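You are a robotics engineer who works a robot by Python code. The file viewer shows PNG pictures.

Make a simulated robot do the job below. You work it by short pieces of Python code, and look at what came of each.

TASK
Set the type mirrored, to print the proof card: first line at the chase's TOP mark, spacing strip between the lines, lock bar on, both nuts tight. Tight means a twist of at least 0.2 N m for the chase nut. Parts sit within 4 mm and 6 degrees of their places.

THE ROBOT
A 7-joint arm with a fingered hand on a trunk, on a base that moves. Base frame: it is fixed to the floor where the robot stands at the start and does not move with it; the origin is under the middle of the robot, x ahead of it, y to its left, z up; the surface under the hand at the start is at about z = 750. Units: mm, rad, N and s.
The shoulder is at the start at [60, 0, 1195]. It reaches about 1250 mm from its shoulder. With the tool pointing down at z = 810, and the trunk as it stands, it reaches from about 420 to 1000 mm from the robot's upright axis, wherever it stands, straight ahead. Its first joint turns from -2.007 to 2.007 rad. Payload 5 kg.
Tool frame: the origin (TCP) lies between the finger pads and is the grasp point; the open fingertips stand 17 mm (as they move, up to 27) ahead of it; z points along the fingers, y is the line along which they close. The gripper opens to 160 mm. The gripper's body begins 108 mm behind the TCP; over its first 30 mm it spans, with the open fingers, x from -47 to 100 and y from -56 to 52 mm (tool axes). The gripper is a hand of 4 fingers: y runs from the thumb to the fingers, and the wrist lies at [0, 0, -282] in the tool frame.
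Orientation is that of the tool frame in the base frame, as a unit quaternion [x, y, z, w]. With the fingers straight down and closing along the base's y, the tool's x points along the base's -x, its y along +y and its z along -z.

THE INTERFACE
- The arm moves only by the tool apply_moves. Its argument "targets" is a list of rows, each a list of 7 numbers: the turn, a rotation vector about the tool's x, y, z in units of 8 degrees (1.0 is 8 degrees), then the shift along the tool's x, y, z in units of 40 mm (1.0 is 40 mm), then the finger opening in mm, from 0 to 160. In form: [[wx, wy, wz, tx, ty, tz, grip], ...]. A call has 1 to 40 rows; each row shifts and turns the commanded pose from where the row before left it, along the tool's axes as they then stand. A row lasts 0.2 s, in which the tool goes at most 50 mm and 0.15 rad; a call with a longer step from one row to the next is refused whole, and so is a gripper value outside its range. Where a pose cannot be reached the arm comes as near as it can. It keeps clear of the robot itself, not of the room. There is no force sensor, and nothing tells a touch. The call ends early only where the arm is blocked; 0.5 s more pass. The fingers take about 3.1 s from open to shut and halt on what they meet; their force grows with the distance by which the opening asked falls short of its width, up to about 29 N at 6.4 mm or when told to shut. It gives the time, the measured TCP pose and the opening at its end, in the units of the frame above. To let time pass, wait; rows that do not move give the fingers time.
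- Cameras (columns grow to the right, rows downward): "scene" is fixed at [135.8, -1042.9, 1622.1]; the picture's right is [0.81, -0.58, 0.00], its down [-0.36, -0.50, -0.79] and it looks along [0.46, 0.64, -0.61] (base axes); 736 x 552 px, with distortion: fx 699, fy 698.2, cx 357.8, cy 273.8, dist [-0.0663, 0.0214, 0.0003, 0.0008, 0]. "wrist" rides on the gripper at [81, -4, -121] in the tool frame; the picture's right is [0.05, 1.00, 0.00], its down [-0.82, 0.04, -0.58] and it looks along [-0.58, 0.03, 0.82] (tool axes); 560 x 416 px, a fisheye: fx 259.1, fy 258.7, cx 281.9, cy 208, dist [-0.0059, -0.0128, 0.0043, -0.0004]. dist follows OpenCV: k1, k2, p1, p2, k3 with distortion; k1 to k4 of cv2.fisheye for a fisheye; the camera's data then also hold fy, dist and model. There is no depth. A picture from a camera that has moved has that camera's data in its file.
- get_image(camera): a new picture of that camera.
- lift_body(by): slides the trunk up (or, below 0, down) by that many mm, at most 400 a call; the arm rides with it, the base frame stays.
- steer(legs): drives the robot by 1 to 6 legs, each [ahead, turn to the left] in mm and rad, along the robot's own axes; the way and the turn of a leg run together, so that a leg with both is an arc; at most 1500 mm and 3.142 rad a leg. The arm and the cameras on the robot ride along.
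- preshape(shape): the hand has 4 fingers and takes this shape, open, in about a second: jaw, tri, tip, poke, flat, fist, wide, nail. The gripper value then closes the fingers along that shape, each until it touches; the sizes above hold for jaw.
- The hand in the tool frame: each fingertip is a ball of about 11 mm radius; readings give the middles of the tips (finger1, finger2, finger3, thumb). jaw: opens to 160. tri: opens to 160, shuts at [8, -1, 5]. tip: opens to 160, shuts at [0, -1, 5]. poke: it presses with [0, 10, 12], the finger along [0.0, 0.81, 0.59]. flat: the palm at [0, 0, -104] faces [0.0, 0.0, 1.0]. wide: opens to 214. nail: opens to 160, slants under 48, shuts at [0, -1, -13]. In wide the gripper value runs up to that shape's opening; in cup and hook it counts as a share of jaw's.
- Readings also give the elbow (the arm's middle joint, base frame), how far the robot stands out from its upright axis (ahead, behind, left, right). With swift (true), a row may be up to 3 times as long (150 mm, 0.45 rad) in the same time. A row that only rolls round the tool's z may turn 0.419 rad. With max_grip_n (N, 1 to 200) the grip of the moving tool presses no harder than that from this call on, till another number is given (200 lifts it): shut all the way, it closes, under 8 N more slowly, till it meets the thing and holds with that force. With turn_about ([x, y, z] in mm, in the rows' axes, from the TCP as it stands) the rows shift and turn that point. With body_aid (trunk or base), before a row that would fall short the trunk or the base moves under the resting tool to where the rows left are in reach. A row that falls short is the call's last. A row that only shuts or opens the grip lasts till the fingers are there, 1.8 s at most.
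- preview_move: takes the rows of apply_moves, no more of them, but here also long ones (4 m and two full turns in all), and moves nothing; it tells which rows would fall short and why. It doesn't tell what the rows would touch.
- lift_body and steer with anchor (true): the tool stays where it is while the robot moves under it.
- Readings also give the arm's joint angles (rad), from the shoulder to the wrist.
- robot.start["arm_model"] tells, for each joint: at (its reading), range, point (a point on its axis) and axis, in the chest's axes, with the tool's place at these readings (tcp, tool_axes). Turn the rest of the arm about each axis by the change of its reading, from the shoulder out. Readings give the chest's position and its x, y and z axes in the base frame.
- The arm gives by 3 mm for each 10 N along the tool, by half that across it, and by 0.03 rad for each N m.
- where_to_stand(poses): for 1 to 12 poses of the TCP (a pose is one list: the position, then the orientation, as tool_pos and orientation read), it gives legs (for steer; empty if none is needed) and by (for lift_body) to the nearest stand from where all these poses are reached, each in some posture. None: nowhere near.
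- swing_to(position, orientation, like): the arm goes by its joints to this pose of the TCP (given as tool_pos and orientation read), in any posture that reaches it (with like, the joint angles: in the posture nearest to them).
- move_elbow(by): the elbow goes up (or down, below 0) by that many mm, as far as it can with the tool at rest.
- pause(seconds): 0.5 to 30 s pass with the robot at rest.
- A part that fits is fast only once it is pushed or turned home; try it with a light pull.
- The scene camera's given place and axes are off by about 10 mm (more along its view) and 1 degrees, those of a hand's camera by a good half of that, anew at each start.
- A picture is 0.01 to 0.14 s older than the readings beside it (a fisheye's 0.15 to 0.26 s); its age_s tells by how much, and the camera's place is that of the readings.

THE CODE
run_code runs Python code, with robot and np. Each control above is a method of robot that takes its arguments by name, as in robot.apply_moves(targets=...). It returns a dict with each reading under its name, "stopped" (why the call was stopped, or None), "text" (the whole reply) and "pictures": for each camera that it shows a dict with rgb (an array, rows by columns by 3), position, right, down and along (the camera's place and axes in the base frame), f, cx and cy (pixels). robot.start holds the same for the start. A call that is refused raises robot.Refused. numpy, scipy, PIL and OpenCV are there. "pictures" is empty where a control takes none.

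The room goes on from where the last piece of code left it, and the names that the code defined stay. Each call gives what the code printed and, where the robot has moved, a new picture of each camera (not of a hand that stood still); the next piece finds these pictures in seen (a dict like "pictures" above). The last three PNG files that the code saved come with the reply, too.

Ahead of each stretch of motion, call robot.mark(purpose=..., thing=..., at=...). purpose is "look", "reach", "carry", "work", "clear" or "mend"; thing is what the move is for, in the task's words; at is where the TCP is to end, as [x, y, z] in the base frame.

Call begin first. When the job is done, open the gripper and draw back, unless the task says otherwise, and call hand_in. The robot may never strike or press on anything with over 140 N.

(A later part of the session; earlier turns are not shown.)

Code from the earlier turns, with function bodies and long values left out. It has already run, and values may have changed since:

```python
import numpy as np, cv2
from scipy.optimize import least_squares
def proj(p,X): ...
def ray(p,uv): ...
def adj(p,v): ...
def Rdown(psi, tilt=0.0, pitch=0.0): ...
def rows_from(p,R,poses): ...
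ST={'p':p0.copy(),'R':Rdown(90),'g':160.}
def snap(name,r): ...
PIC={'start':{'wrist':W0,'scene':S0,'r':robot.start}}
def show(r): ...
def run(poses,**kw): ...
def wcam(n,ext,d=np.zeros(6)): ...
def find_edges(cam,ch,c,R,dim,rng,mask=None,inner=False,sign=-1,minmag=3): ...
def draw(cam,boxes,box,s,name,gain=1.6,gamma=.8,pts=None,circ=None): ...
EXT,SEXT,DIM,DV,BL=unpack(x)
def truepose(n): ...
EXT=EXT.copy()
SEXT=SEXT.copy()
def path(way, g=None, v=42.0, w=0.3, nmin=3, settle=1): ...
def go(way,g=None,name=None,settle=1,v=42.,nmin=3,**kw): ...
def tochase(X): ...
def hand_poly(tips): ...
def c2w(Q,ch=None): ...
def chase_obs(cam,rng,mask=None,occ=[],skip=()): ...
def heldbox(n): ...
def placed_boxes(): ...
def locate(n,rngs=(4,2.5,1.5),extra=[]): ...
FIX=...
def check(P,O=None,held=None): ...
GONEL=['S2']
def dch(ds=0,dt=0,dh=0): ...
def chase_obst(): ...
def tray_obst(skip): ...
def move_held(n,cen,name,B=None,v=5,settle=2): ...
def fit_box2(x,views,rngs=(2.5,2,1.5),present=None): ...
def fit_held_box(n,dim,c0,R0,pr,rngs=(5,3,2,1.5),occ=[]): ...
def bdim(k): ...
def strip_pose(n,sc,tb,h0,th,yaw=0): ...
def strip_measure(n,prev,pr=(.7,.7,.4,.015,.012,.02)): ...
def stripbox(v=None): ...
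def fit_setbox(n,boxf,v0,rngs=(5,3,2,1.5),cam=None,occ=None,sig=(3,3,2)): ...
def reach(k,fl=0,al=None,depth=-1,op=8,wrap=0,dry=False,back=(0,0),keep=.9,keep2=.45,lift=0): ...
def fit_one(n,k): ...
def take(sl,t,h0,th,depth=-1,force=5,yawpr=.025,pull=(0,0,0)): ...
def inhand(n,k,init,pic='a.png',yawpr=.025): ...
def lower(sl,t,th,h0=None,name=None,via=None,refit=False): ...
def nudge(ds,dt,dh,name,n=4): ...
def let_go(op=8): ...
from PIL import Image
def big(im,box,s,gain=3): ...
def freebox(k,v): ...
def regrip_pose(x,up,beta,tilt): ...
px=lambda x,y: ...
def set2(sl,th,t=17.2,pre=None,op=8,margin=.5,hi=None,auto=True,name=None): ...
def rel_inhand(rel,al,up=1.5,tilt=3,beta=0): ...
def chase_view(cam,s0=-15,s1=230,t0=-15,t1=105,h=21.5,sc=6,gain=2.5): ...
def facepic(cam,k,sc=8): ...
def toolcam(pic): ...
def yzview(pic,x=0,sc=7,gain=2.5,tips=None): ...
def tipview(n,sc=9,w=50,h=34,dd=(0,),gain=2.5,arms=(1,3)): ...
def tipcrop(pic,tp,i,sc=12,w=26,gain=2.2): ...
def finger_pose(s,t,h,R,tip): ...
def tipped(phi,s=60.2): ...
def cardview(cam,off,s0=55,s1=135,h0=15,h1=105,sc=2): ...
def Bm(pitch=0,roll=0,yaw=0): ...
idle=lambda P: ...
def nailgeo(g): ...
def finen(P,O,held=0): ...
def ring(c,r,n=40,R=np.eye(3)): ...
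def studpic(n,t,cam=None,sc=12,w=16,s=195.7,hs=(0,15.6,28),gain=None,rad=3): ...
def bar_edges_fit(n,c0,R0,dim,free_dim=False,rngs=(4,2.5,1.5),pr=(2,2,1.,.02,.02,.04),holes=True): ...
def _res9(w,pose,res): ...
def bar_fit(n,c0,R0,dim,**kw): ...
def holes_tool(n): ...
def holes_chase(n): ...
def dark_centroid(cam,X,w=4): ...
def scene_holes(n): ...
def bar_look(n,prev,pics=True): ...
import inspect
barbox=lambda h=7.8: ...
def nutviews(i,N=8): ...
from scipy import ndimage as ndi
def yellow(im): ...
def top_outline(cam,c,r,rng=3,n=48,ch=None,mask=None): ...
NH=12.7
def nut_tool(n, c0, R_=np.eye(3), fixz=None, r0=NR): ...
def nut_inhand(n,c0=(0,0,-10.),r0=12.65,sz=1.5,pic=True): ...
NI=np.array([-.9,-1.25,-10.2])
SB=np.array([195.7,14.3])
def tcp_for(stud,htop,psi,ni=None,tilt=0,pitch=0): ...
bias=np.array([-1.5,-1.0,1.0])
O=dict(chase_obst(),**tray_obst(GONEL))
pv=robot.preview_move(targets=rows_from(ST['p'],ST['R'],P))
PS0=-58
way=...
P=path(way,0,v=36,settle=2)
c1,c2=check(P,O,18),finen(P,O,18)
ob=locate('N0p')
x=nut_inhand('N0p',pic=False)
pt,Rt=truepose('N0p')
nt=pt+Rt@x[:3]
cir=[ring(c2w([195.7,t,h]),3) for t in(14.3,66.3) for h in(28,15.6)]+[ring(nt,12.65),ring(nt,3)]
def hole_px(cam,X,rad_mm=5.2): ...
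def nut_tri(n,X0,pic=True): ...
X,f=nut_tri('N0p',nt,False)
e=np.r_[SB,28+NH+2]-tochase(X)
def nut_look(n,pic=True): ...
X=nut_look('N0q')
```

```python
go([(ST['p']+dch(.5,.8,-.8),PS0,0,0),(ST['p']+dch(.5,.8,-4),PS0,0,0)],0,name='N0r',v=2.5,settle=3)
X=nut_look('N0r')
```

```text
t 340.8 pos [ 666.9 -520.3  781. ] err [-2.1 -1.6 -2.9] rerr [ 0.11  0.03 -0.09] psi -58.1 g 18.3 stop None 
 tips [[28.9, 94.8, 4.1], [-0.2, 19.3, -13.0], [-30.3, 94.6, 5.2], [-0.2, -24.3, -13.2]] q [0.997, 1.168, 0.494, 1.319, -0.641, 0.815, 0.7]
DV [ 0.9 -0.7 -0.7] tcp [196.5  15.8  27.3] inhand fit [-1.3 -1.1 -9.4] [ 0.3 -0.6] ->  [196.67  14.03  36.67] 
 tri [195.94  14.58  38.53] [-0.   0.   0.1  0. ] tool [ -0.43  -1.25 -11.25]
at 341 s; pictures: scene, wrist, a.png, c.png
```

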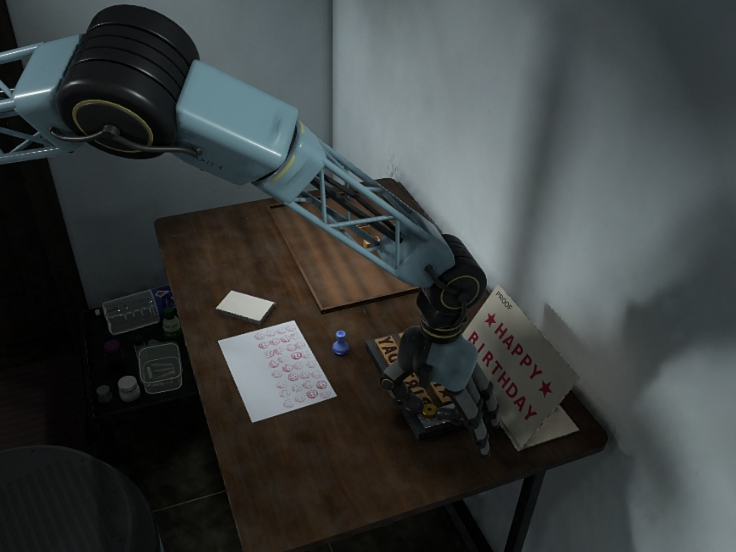

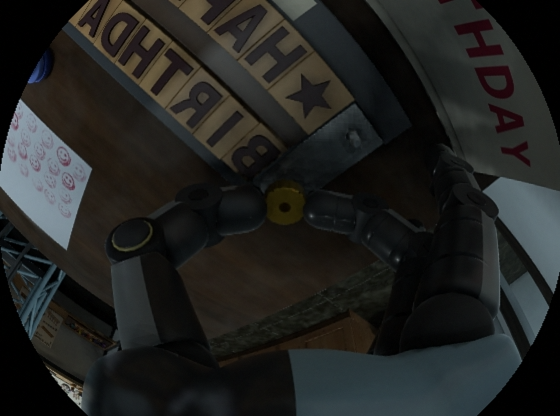

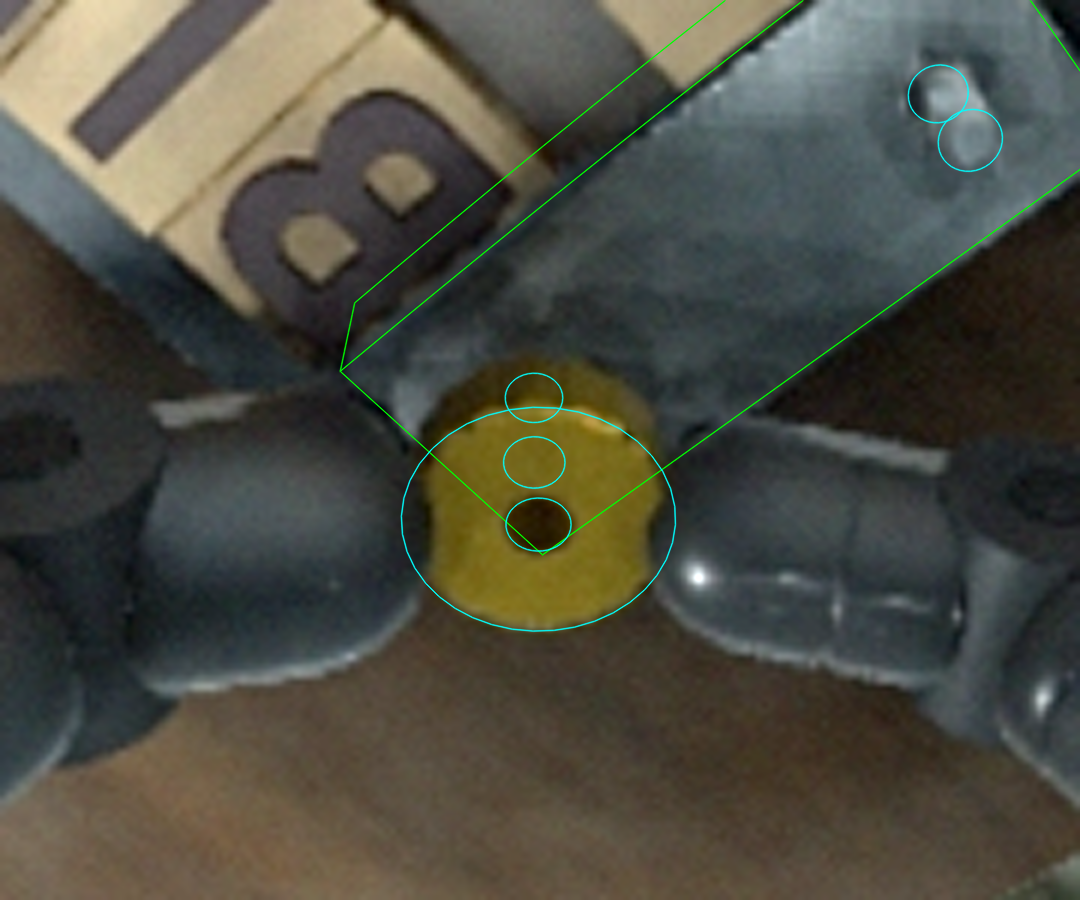

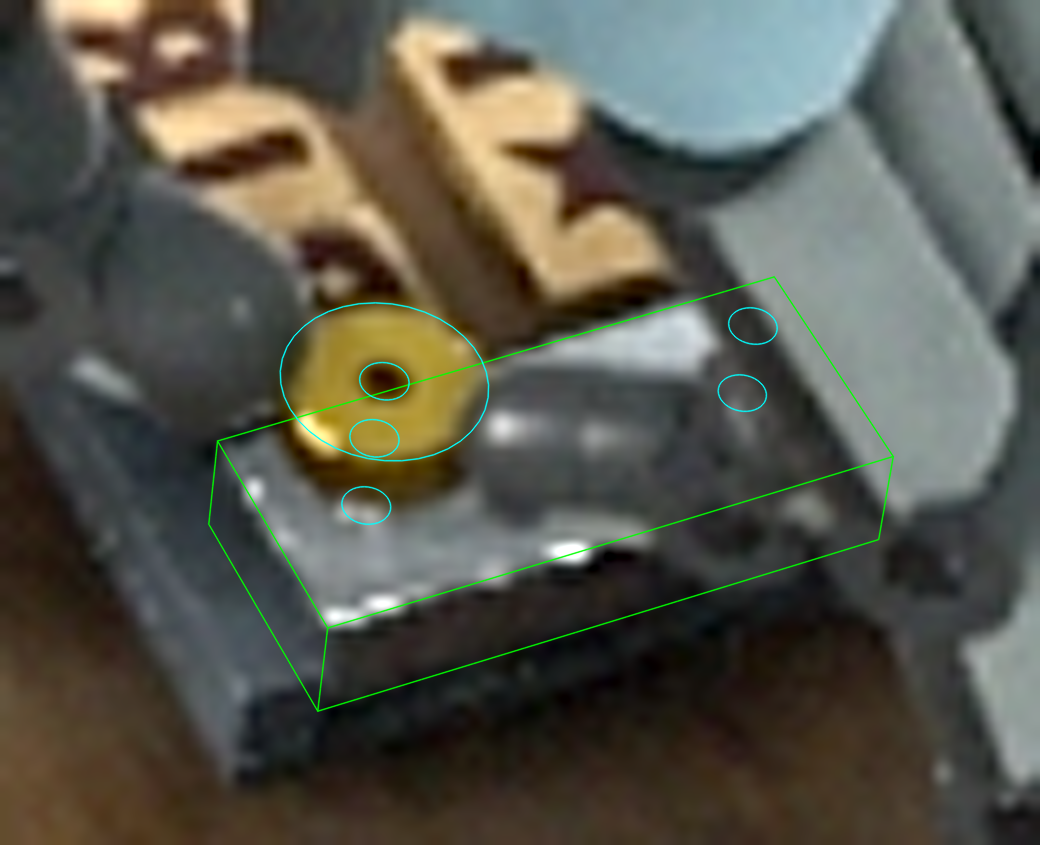

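```python
go([(ST['p']+dch(-.2,-.2,-2.5),PS0,0,0)],0,name='N0s',v=2.5,settle=3)
X=nut_look('N0s')
```

```text
t 342.5 pos [ 667.  -520.9  779.1] err [-1.8 -2.4 -2.3] rerr [ 0.11  0.03 -0.09] psi -58.1 g 18.3 stop None 
 tips [[28.9, 94.8, 4.1], [-0.2, 19.3, -13.0], [-30.3, 94.6, 5.2], [-0.2, -24.3, -13.2]] q [0.995, 1.171, 0.492, 1.318, -0.641, 0.813, 0.7]
DV [ 0.6 -0.6  0.6] tcp [196.6  15.8  25.1] inhand fit [-1.2 -1.1 -9.6] [-0.3 -0.7] ->  [196.77  14.19  34.66] 
 tri [196.03  14.67  36.49] [ 0.1 -0.  -0.1 -0. ] tool [ -0.35  -1.24 -11.39]
at 343 s; pictures: scene, wrist, a.png, c.png
```

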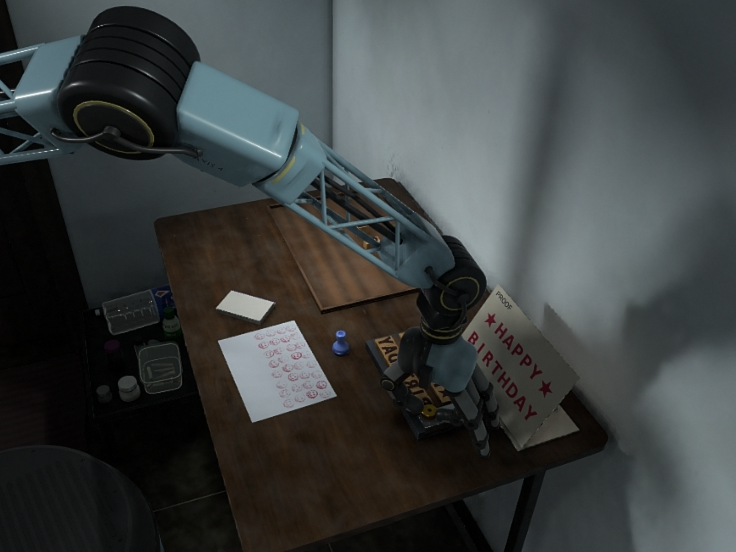

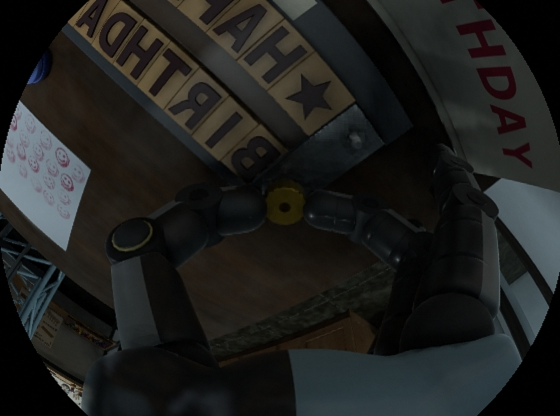

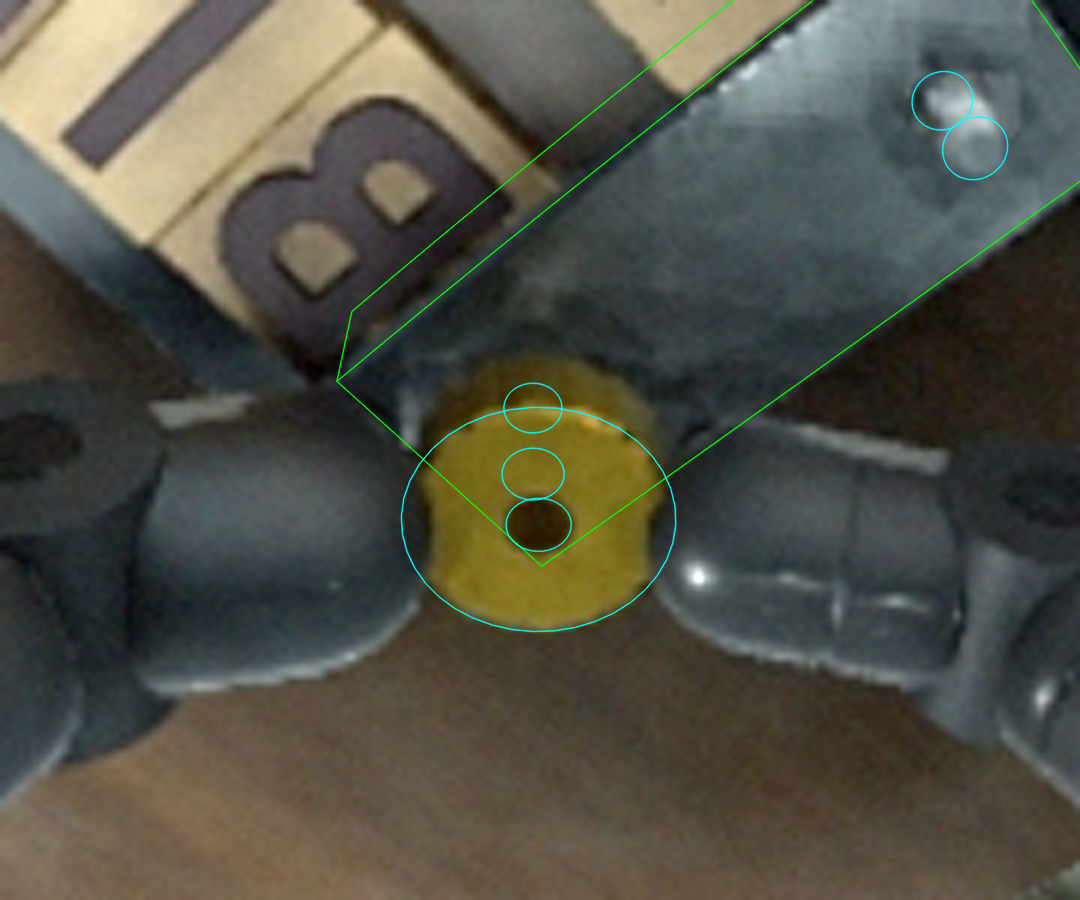

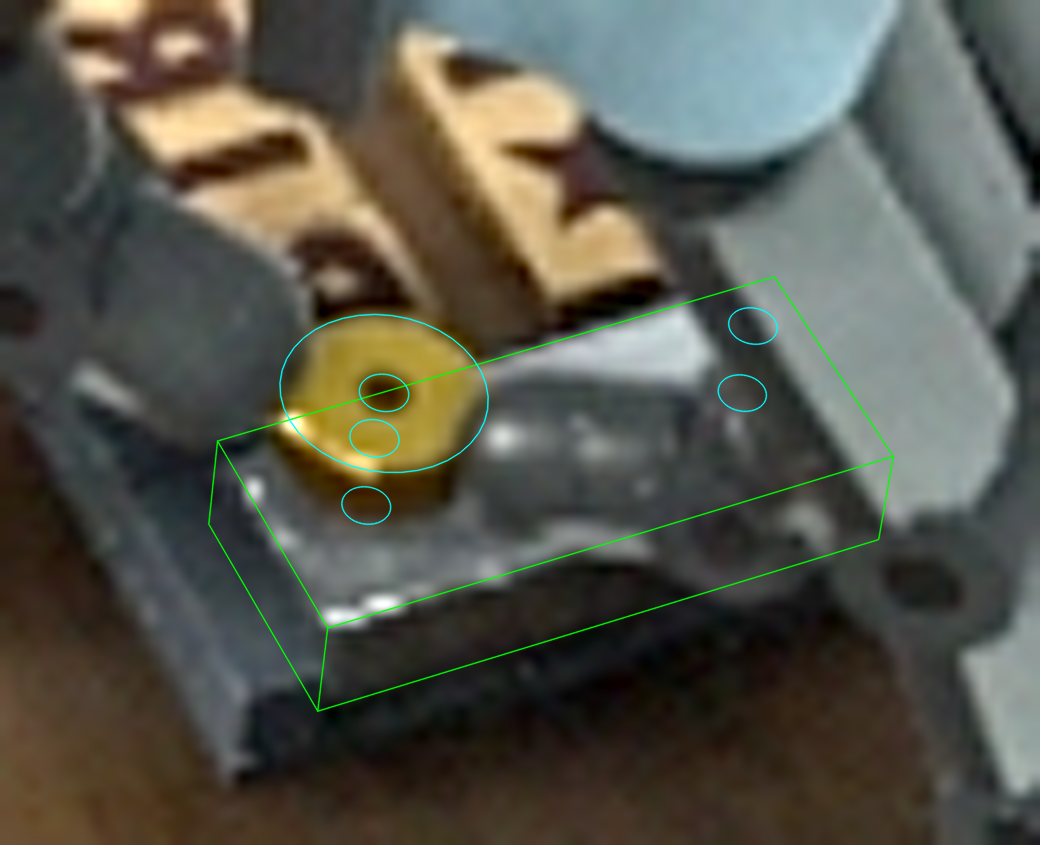

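```python
def arc(psi1,ni,dz=0.,g=None,w=.14,frm=None,dxy=(0,0,0)):
    p0,ps0=(ST['p'],ST['ang'][0]) if frm is None else frm;ni=np.r_[ni[:2],0];ax=p0+Rdown(ps0)@ni;g=ST['g'] if g is None else g
    n=int(np.ceil(abs(np.radians(psi1-ps0))/w+1.3));sp=np.minimum(1,np.minimum(np.arange(n)+.8,np.arange(n)[::-1]+.6)/1.7);u=np.cumsum(sp)/sp.sum()
    return [(ax+[0,0,dz*k]+np.array(dxy)*k-Rdown(ps0+(psi1-ps0)*k)@ni,Rdown(ps0+(psi1-ps0)*k),g) for k in u]
NI=np.array([-.4,-1.25,-11.3])
P=arc(-188,NI,-.3,0);P+=[P[-1]]*2
rows=rows_from(ST['p'],ST['R'],P);print(len(P),np.abs(np.array(rows)[:,2]).max()*8*np.pi/180)
off=truepose('N0s')[0]-ST['p'];print(off)
O=chase_obst();O.pop('studB')
print(finen([(p+off,R,g) for p,R,g in P],dict(O,**FIX),18.3),check([(p+off,R,g) for p,R,g in P],None,18))
print(robot.preview_move(targets=rows)['text'][:300])
```

```text
20 0.1353395665581574
[ 1.76323945 -3.22120092 -1.18396805]
{'T:B': 2.0, 'T:studT': 4.1, 'T:x1': 6.1, 'F:x1': 6.4, 'T:S1': 8.5} {'card': 12, 'stamp': 133, 'wall': 167}
every row is in reach
fingertips at the last pose, as now bent (base frame): [[567.0, -535.0, 775.0], [647.0, -516.0, 791.0], [576.0, -476.0, 774.0], [690.0, -522.0, 793.0]]
at 343 s; pictures: scene, wrist
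```

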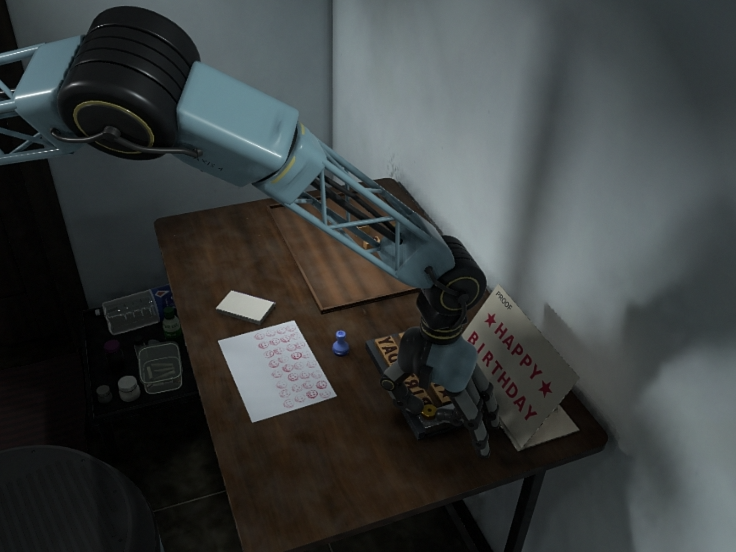

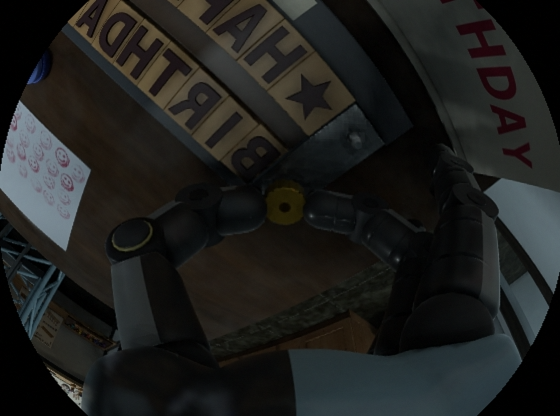

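```python
for ps in(-58,-62,-66,-70):
    for dz,g in((0,27),(2,29),(5,29)):
        p=arc(ps-.01,NI,dz)[-1][0]+off;print(ps,dz,finen([(p,Rdown(ps),g)],dict(O,**FIX)),check([(p,Rdown(ps),g)],None)['card'])
cam=adj(PIC['N0s']['scene'],SEXT)
draw(cam,[FIX['card']],(430,270,600,470),6,'a.png',gain=2.5)
draw(wcam('N0s',EXT,DV['N0s']),[FIX['card']],(330,0,560,260),4,'b.png',gain=3)
```

```text
-58 0 {'T:B': 2.1, 'i:card': 6.4, 'T:x1': 6.4, 'F:x1': 6.7, 'T:bot': 10.1} 9
-58 2 {'T:B': 3.9, 'i:card': 7.4, 'T:x1': 8.4, 'F:x1': 8.7, 'T:bot': 12.1} 10
-58 5 {'T:B': 6.2, 'i:card': 9.0, 'T:x1': 11.4, 'F:x1': 11.7, 'T:bot': 15.1} 11
-62 0 {'T:B': 2.0, 'T:x1': 6.4, 'F:x1': 6.7, 'T:bot': 10.1, 'i:card': 10.4} 12
-62 2 {'T:B': 3.5, 'T:x1': 8.4, 'F:x1': 8.7, 'i:card': 11.5, 'T:bot': 12.1} 13
-62 5 {'T:B': 5.9, 'T:x1': 11.4, 'F:x1': 11.7, 'i:card': 13.1, 'T:bot': 15.1} 15
-66 0 {'T:B': 2.0, 'T:x1': 6.4, 'F:x1': 6.7, 'T:bot': 10.2, 'T:I': 11.9} 17
-66 2 {'T:B': 3.1, 'T:x1': 8.4, 'F:x1': 8.7, 'T:bot': 12.1, 'T:I': 13.3} 18
-66 5 {'T:B': 5.7, 'T:x1': 11.4, 'F:x1': 11.7, 'T:bot': 15.1, 'T:I': 15.8} 19
-70 0 {'T:B': 2.0, 'T:x1': 6.4, 'F:x1': 6.7, 'T:bot': 10.3, 'T:I': 10.8} 21
-70 2 {'T:B': 2.8, 'T:x1': 8.4, 'F:x1': 8.7, 'T:I': 12.2, 'T:bot': 12.2} 22
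-70 5 {'T:B': 5.5, 'T:x1': 11.4, 'F:x1': 11.7, 'T:I': 14.8, 'T:bot': 15.2} 24
at 343 s; pictures: a.png, b.png
```

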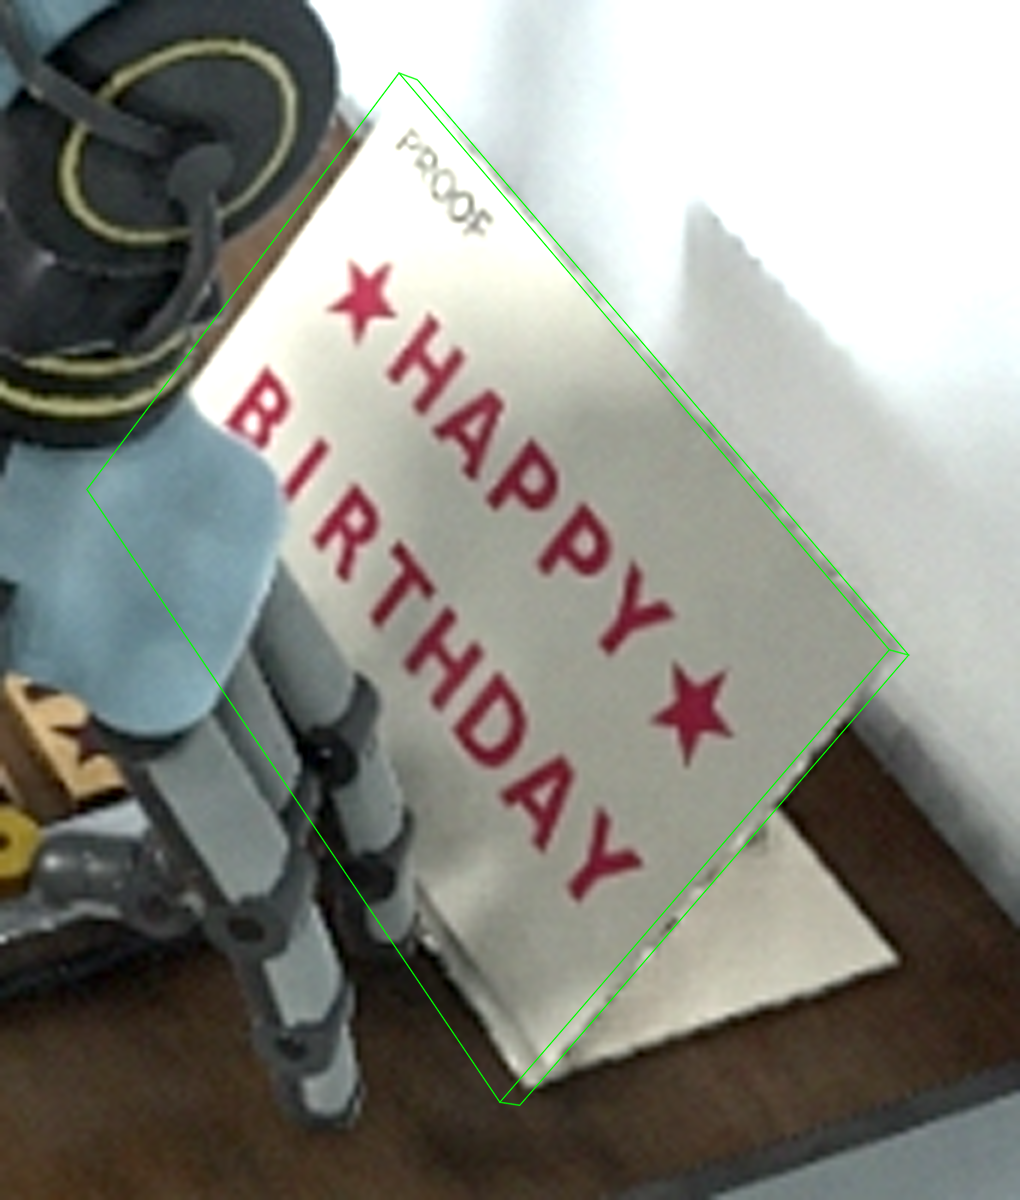

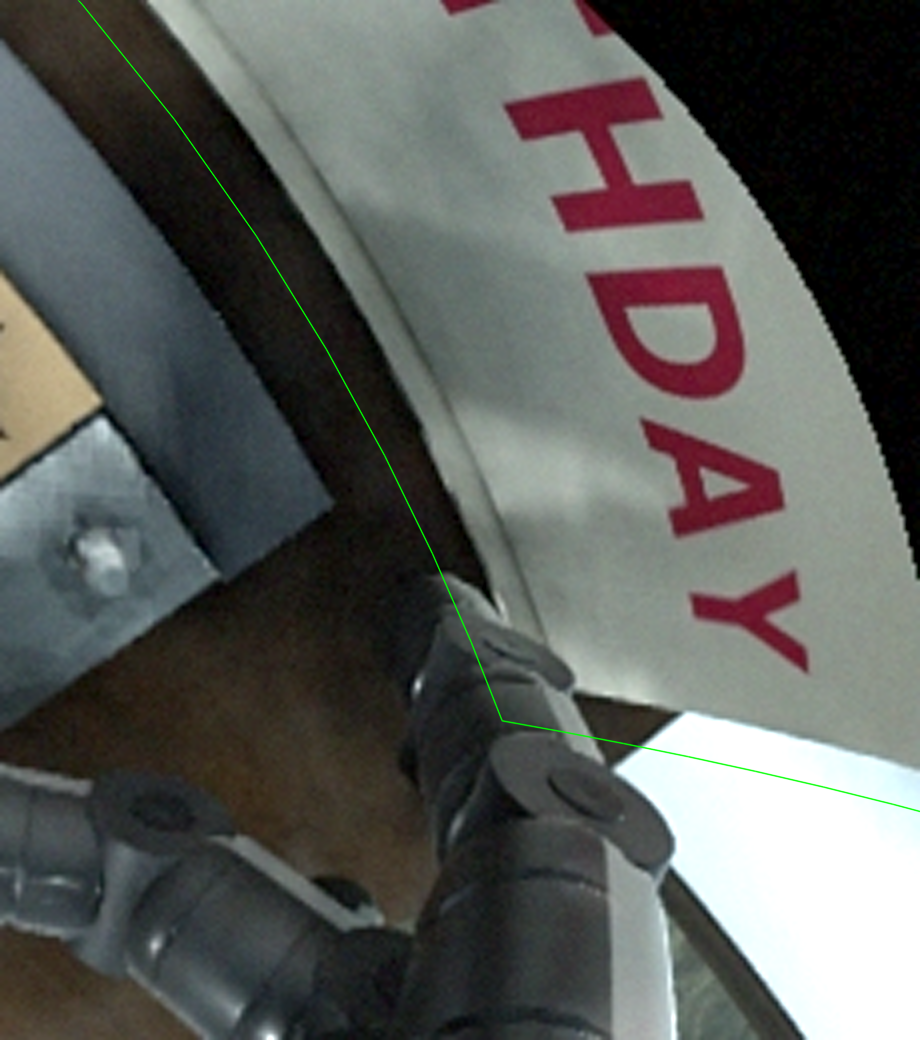

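```python
robot.mark(purpose='work',thing='first chase nut',at=(ST['p']+[0,0,1.5]).round(0).tolist())
q=ST['p'].copy();R=ST['R']
r=run([(q,R,29),(q+[0,0,1.5],R,29),(q+[0,0,1.5],R,29),(q+[0,0,1.5],R,29)]);show(r);snap('N0t',r)
def nut_on(n,stud,h0,pic=True):
    ob=locate(n);pt,Rt=truepose(n);cw=wcam(n,EXT,DV[n])
    best=None
    for h in np.arange(26,42,1.):
        o=top_outline(cw,c2w([*stud,h]),12.65,1.);sc=np.sort(o[:,5])[12:].mean()
        if best is None or sc>best[0]: best=(sc,h)
    X,f=nut_tri(n,c2w([*stud,best[1]]),pic);print('DV',DV[n][:3].round(1),'tcp',tochase(pt).round(1),'h scan',best[1],'tri',tochase(X).round(2),f.round(1),'tool',(Rt.T@(X-pt)).round(2));return X
X=nut_on('N0t',SB,33)
```

```text
t 344.5 pos [ 668.7 -520.5  781.9] err [-0.1 -2.  -1. ] rerr [ 0.11  0.03 -0.09] psi -58.1 g 28.4 stop None 
 tips [[29.5, 124.3, -14.5], [-0.5, 24.8, -11.0], [-29.7, 125.0, -14.9], [-0.4, -26.7, -13.6]] q [0.995, 1.169, 0.494, 1.318, -0.639, 0.815, 0.698]
DV [ 1.1 -0.8  0.4] tcp [196.7  16.1  26.9] h scan 33.0 tri [195.55  14.33  34.24] [ 0.1 -0.  -0.3 -0.1] tool [-0.41 -2.14 -7.37]
at 345 s; pictures: scene, wrist, a.png, c.png
```

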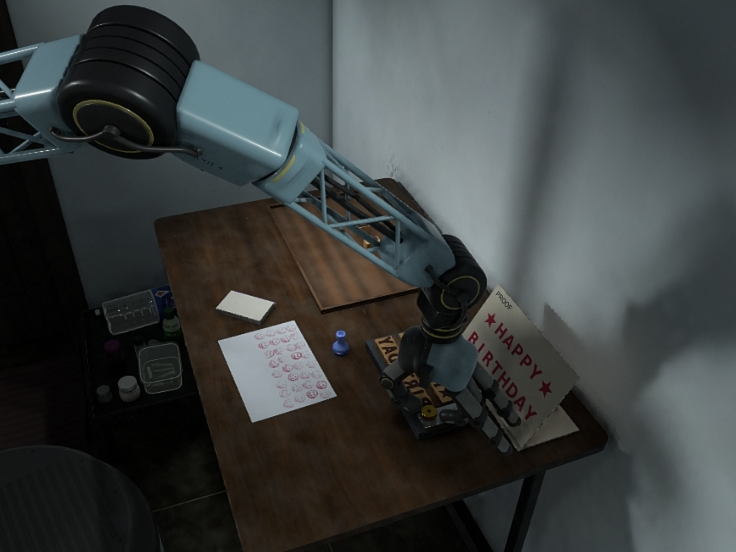

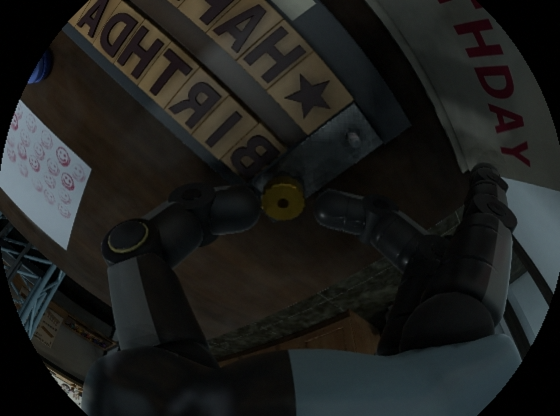

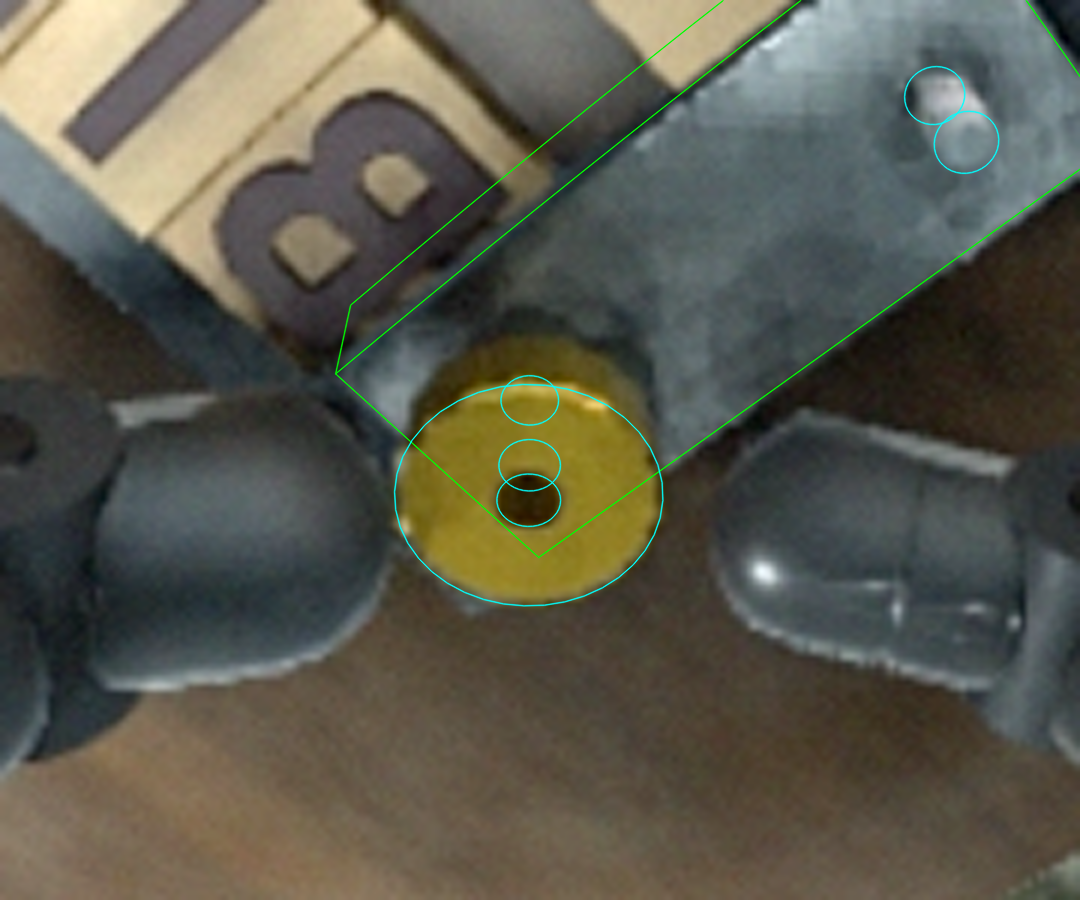

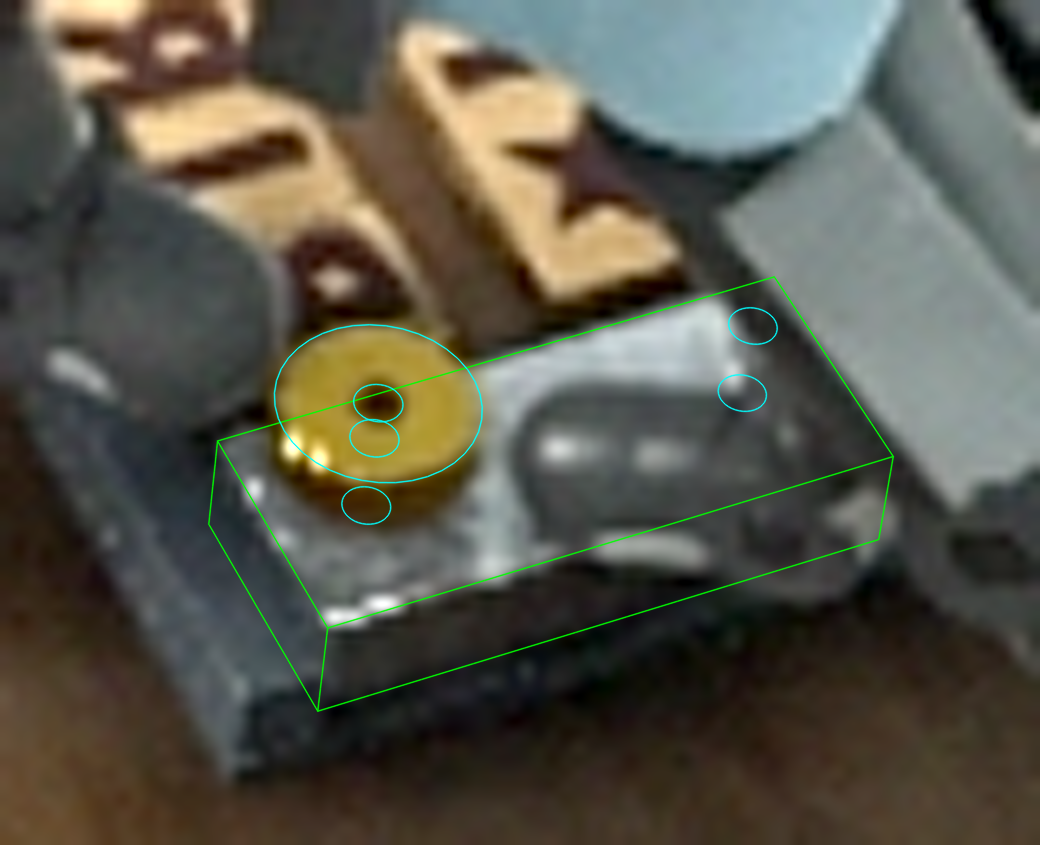

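```python
R=ST['R'];q=ST['p']+R@np.array([-.3,-1.1,0])+[0,0,-.3];NI=np.array([-.1,-1.0,-7.7])
P=[(q,R,29),(q,R,0),(q,R,0)];P+=arc(-188,NI,-.4,0,frm=(q,PS0));P+=[P[-1]]*2
r=run(P,max_grip_n=8);ST['ang']=np.array([-188.,0,0]);show(r);snap('N0u',r)
X=nut_on('N0u',SB,33)
```

```text
t 350.0 pos [ 666.3 -518.1  782.2] err [-0.1 -1.2 -0. ] rerr [-0.01 -0.16 -0.28] psi 171.7 g 18.1 stop None 
 tips [[30.2, 106.3, -1.6], [0.1, 19.3, -12.1], [-29.9, 108.1, -1.1], [-0.2, -22.1, -14.5]] q [0.716, 1.098, 0.012, 1.332, -0.014, 0.71, 2.585]
DV [ 0.6 -1.2 -0.5] tcp [198.1  13.7  26.5] h scan 31.0 tri [195.97  14.41  33.28] [-0.   0.7  0.6  1.4] tool [-2.03 -0.9  -6.78]
at 350 s; pictures: scene, wrist, a.png, c.png
```

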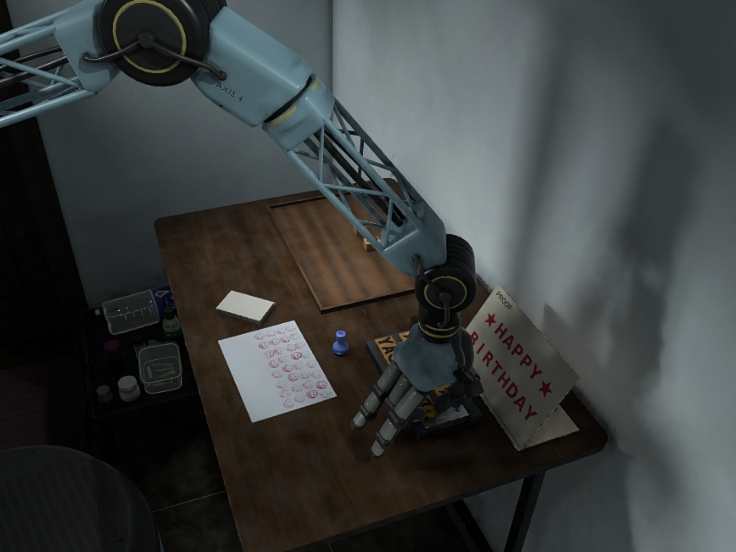

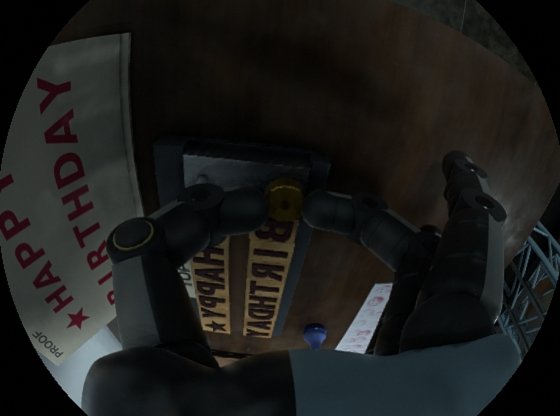

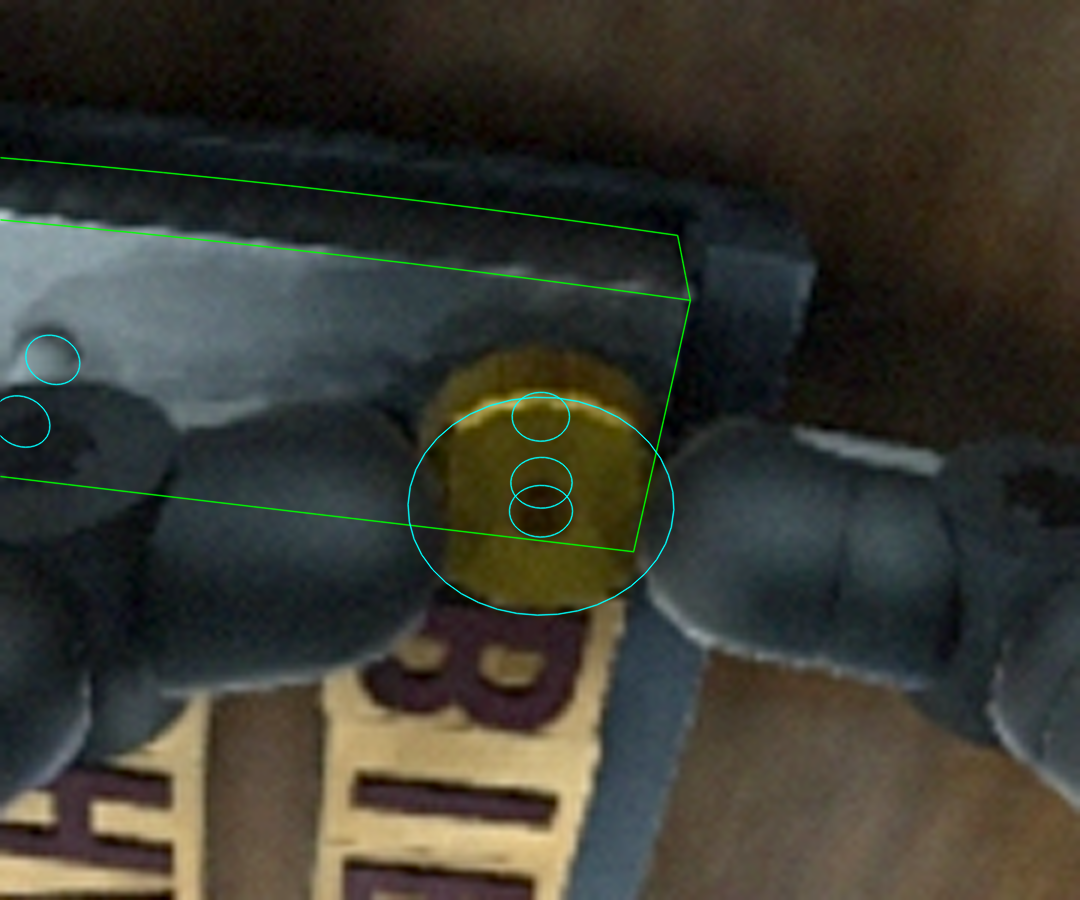

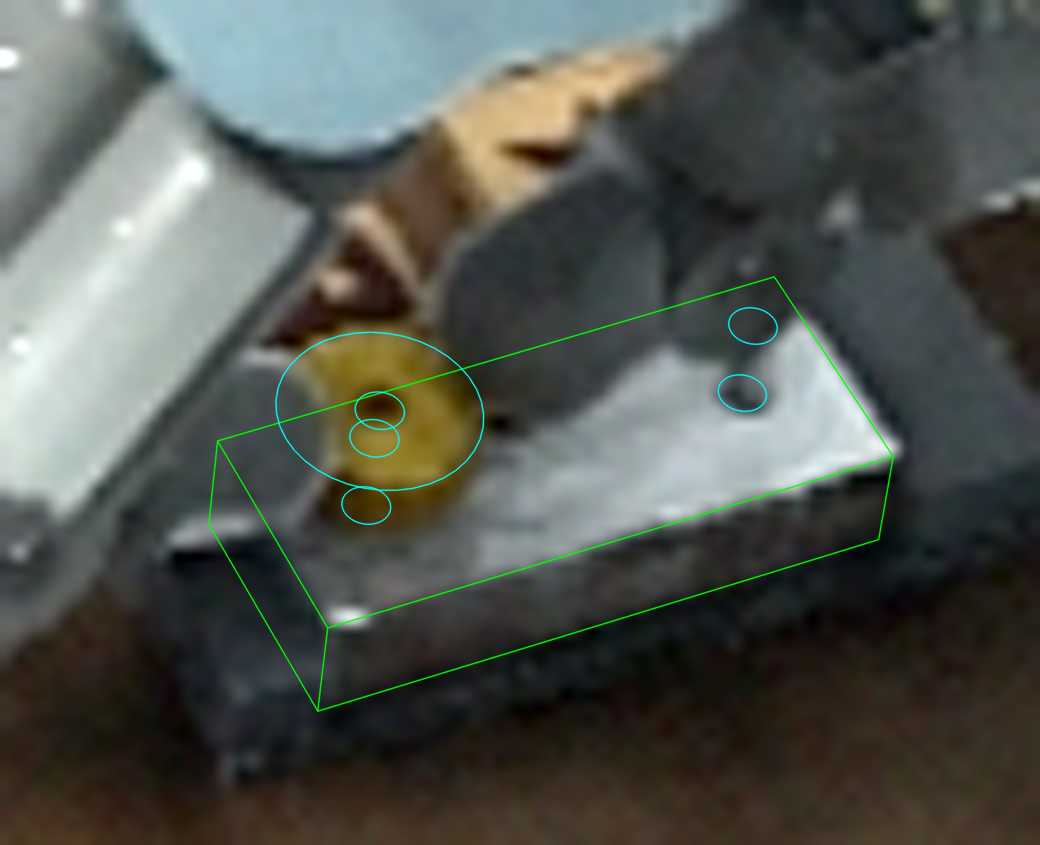

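```python
def scn(k=6):
    return np.mean([robot.get_image(camera='scene')['pictures']['scene']['rgb'].astype(float) for _ in range(k)],0)
A=PIC['N0t']['scene']['rgb'];B_=PIC['N0u']['scene']['rgb'];C_=PIC['N0l']['scene']['rgb']
box=(360,325,490,445)
Image.fromarray(np.hstack([big(C_,box,5,3),big(B_,box,5,3)])).save('a.png')
def shift(I0,I1,box,m=None):
    x0,y0,x1,y1=box;a=np.log(I0.astype(float).mean(2)+5);b=np.log(I1.astype(float).mean(2)+5);hp=lambda v:ndi.gaussian_filter(v,.7)-ndi.gaussian_filter(v,2.5);a,b=hp(a),hp(b)
    yy,xx=np.mgrid[y0:y1,x0:x1]
    o=least_squares(lambda d:(ndi.map_coordinates(b,[yy+d[1],xx+d[0]],order=3)*d[2]-a[y0:y1,x0:x1]).ravel(),[0,0,1.],loss='soft_l1',f_scale=.03,diff_step=None);return o.x.round(2)
for nm,bx in(('chase far-left corner',(363,336,380,356)),('chase near corner',(410,430,430,442)),('chase right corner',(470,412,487,426)),('bar right edge',(440,412,472,424)),('card',(520,345,560,420)),('stamp',(332,328,350,358)),('paper',(280,370,330,410))):
    print(nm,shift(C_,B_,bx))
ob=locate('N0u');draw(wcam('N0u',EXT,DV['N0u']),[barbox()],(140,120,380,350),5,'b.png',gain=3,pts=ob[2])
```

```text
chase far-left corner [ 0.71 -0.39  0.67]
chase near corner [0.37 0.03 0.97]
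chase right corner [ 0.14 -0.07  1.09]
bar right edge [-0.01 -0.15  0.88]
card [ 0.   -0.    0.97]
stamp [ 0.37 -0.46  0.37]
paper [-0.   -0.    1.04]
at 350 s; pictures: a.png, b.png
```

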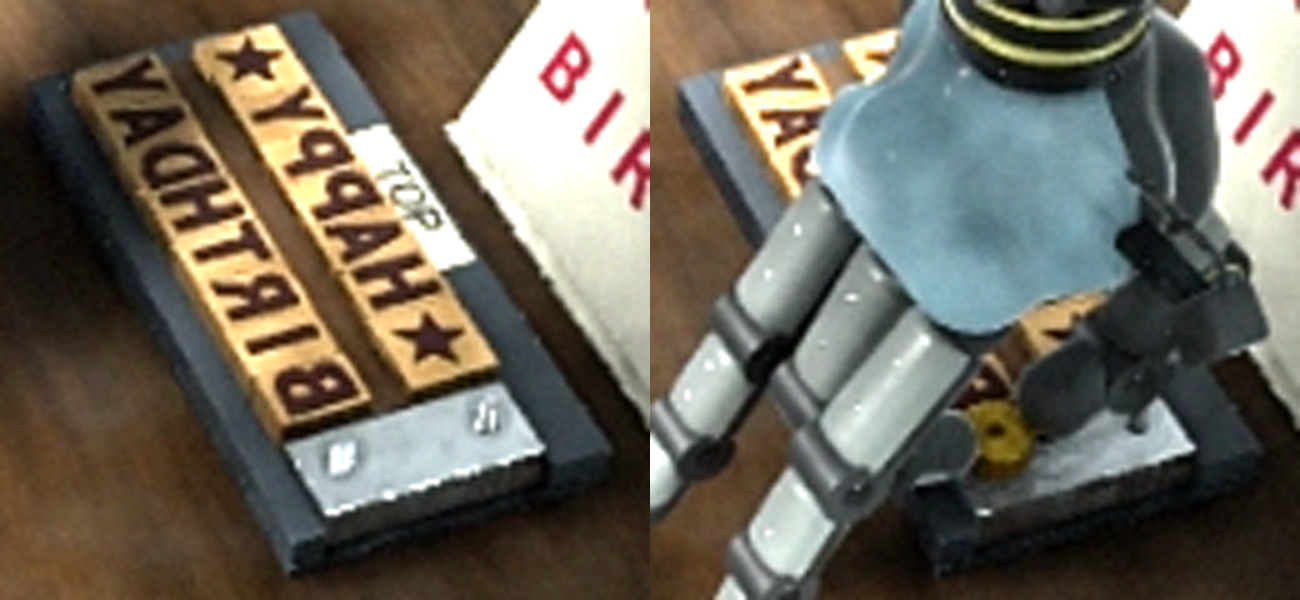

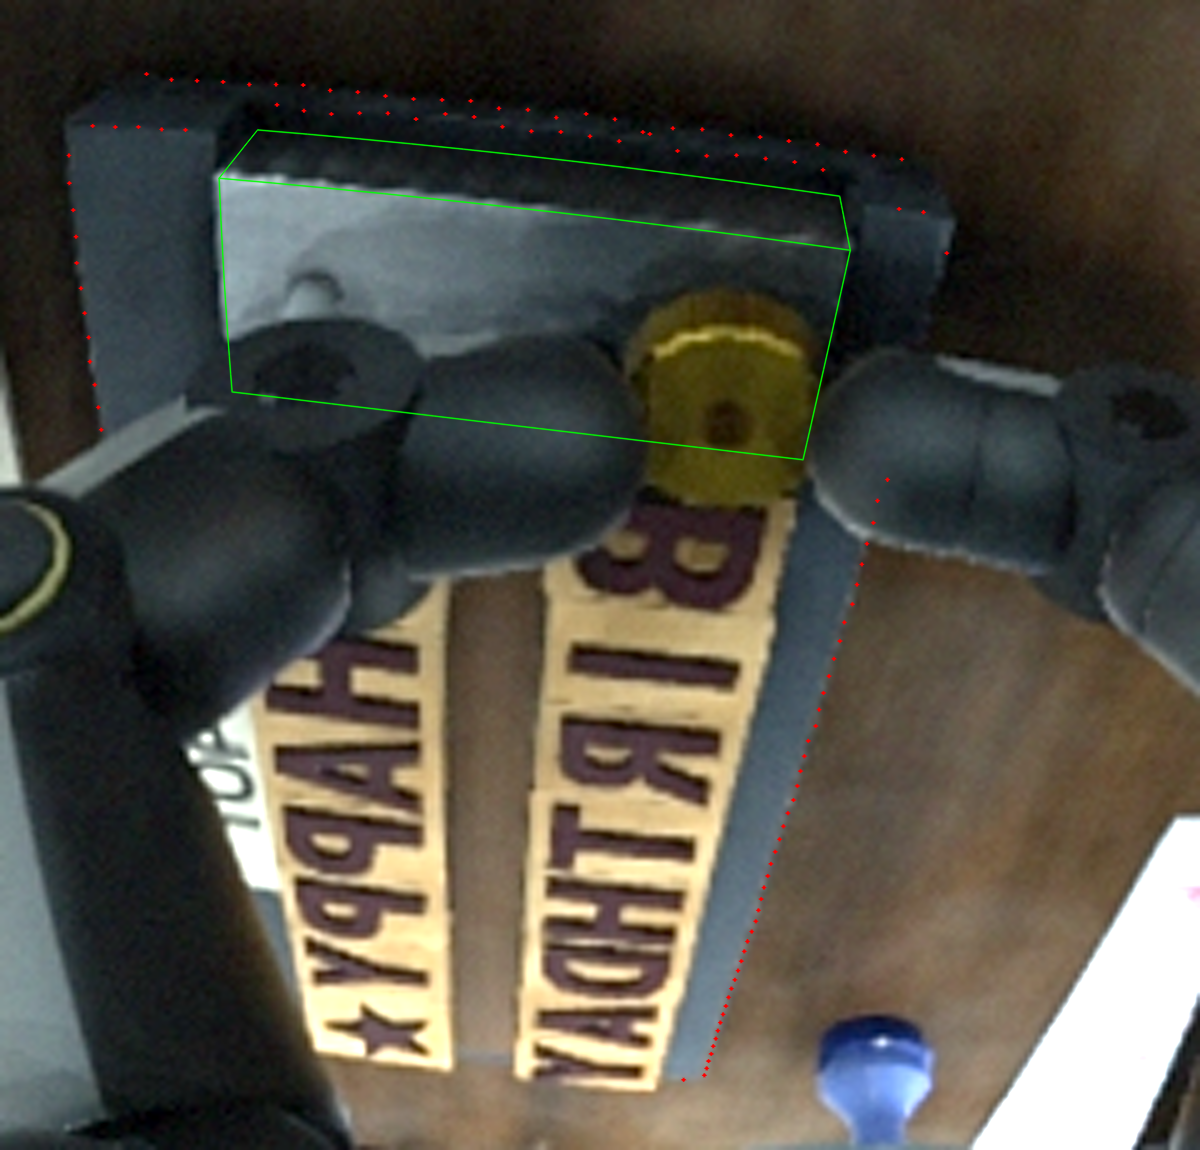

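```python
off=truepose('N0u')[0]-ST['p'];print(off,PIC['N0u']['r']['elbow'] if 'elbow' in PIC['N0u']['r'] else PIC['N0u']['r'].keys())
for ps in(-210,-225,-240,-250):
    P=arc(ps,NI,0,0);print(ps,finen([(p+off,R,g) for p,R,g in P],dict(O,**FIX),18.3),robot.preview_move(targets=rows_from(ST['p'],ST['R'],P))['text'][:260].replace('\n',' | '))
print(robot.start['arm_model'])
```

```text
[ 1.87410584 -5.78650174 -0.57842187] [411.1, -303.7, 1383.2]
-210 {'T:studT': 5.5, 'T:x1': 7.8, 'F:x1': 8.1, 'F:bot': 11.7, 'F:B': 12.5} every row is in reach | fingertips at the last pose, as now bent (base frame): [[558.0, -491.0, 783.0], [651.0, -510.0, 793.0], [588.0, -439.0, 783.0], [685.0, -530.0, 794.0]]
-225 {'T:studT': 5.5, 'T:x1': 7.8, 'F:x1': 8.1, 'F:B': 8.2, 'F:bot': 11.7} every row is in reach | fingertips at the last pose, as now bent (base frame): [[569.0, -464.0, 783.0], [654.0, -506.0, 793.0], [611.0, -421.0, 783.0], [682.0, -534.0, 794.0]]
-240 {'F:B': 5.2, 'T:studT': 5.5, 'T:x1': 7.8, 'F:x1': 8.1, 'F:bot': 11.7} every row is in reach | fingertips at the last pose, as now bent (base frame): [[587.0, -440.0, 783.0], [657.0, -503.0, 793.0], [638.0, -410.0, 783.0], [677.0, -537.0, 794.0]]
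-250 {'i:bot': 2.4, 'F:B': 4.3, 'T:studT': 5.5, 'i:T': 6.7, 'T:x1': 7.8} every row is in reach | fingertips at the last pose, as now bent (base frame): [[602.0, -428.0, 783.0], [660.0, -501.0, 793.0], [658.0, -406.0, 783.0], [674.0, -539.0, 794.0]]
{'at': [0.48171, 0.48066, 0.42062, 2.01271, -0.29391, 0.70616, -1.44862], 'range': [[-1.95477, 1.95477], [-0.31416, 2.70526], [-2.56563, 2.56563], [0.03491, 2.56563], [-2.86234, 2.86234], [-2.00713, 2.00713], [-3.00197, 3.00197]], 'point': [[59.9, 0.0, -99.9], [59.9, 0.0, 0.1], [121.3, -32.1, 132.9], [303.6, -107.5, 424.5], [431.3, -104.4, 339.1], [633.2, -79.4, 100.8], [633.2, -79.3, 30.8]], 'axis': [[0.0001, 0.0, -1.0], [0.4632, 0.8862, 0.0], [0.4097, -0.2142, 0.8867], [0.1021, 0.9767, 0.1888], [0.6442, 0.0797, -0.7607], [-0.1219, 0.9925, 0.0008], [0.0001, 0.0008, -1.0]], 'slides': [False, False, False, False, False, False, False], 'tcp': [633.2, -79.1, -180.9], 'tool_axes': [[-1.0, -0.0001, -0.0001], [-0.0001, 1.0, 0.0008], [0.0001, 0.0008, -1.0]]}
at 350 s; pictures: scene, wrist
```

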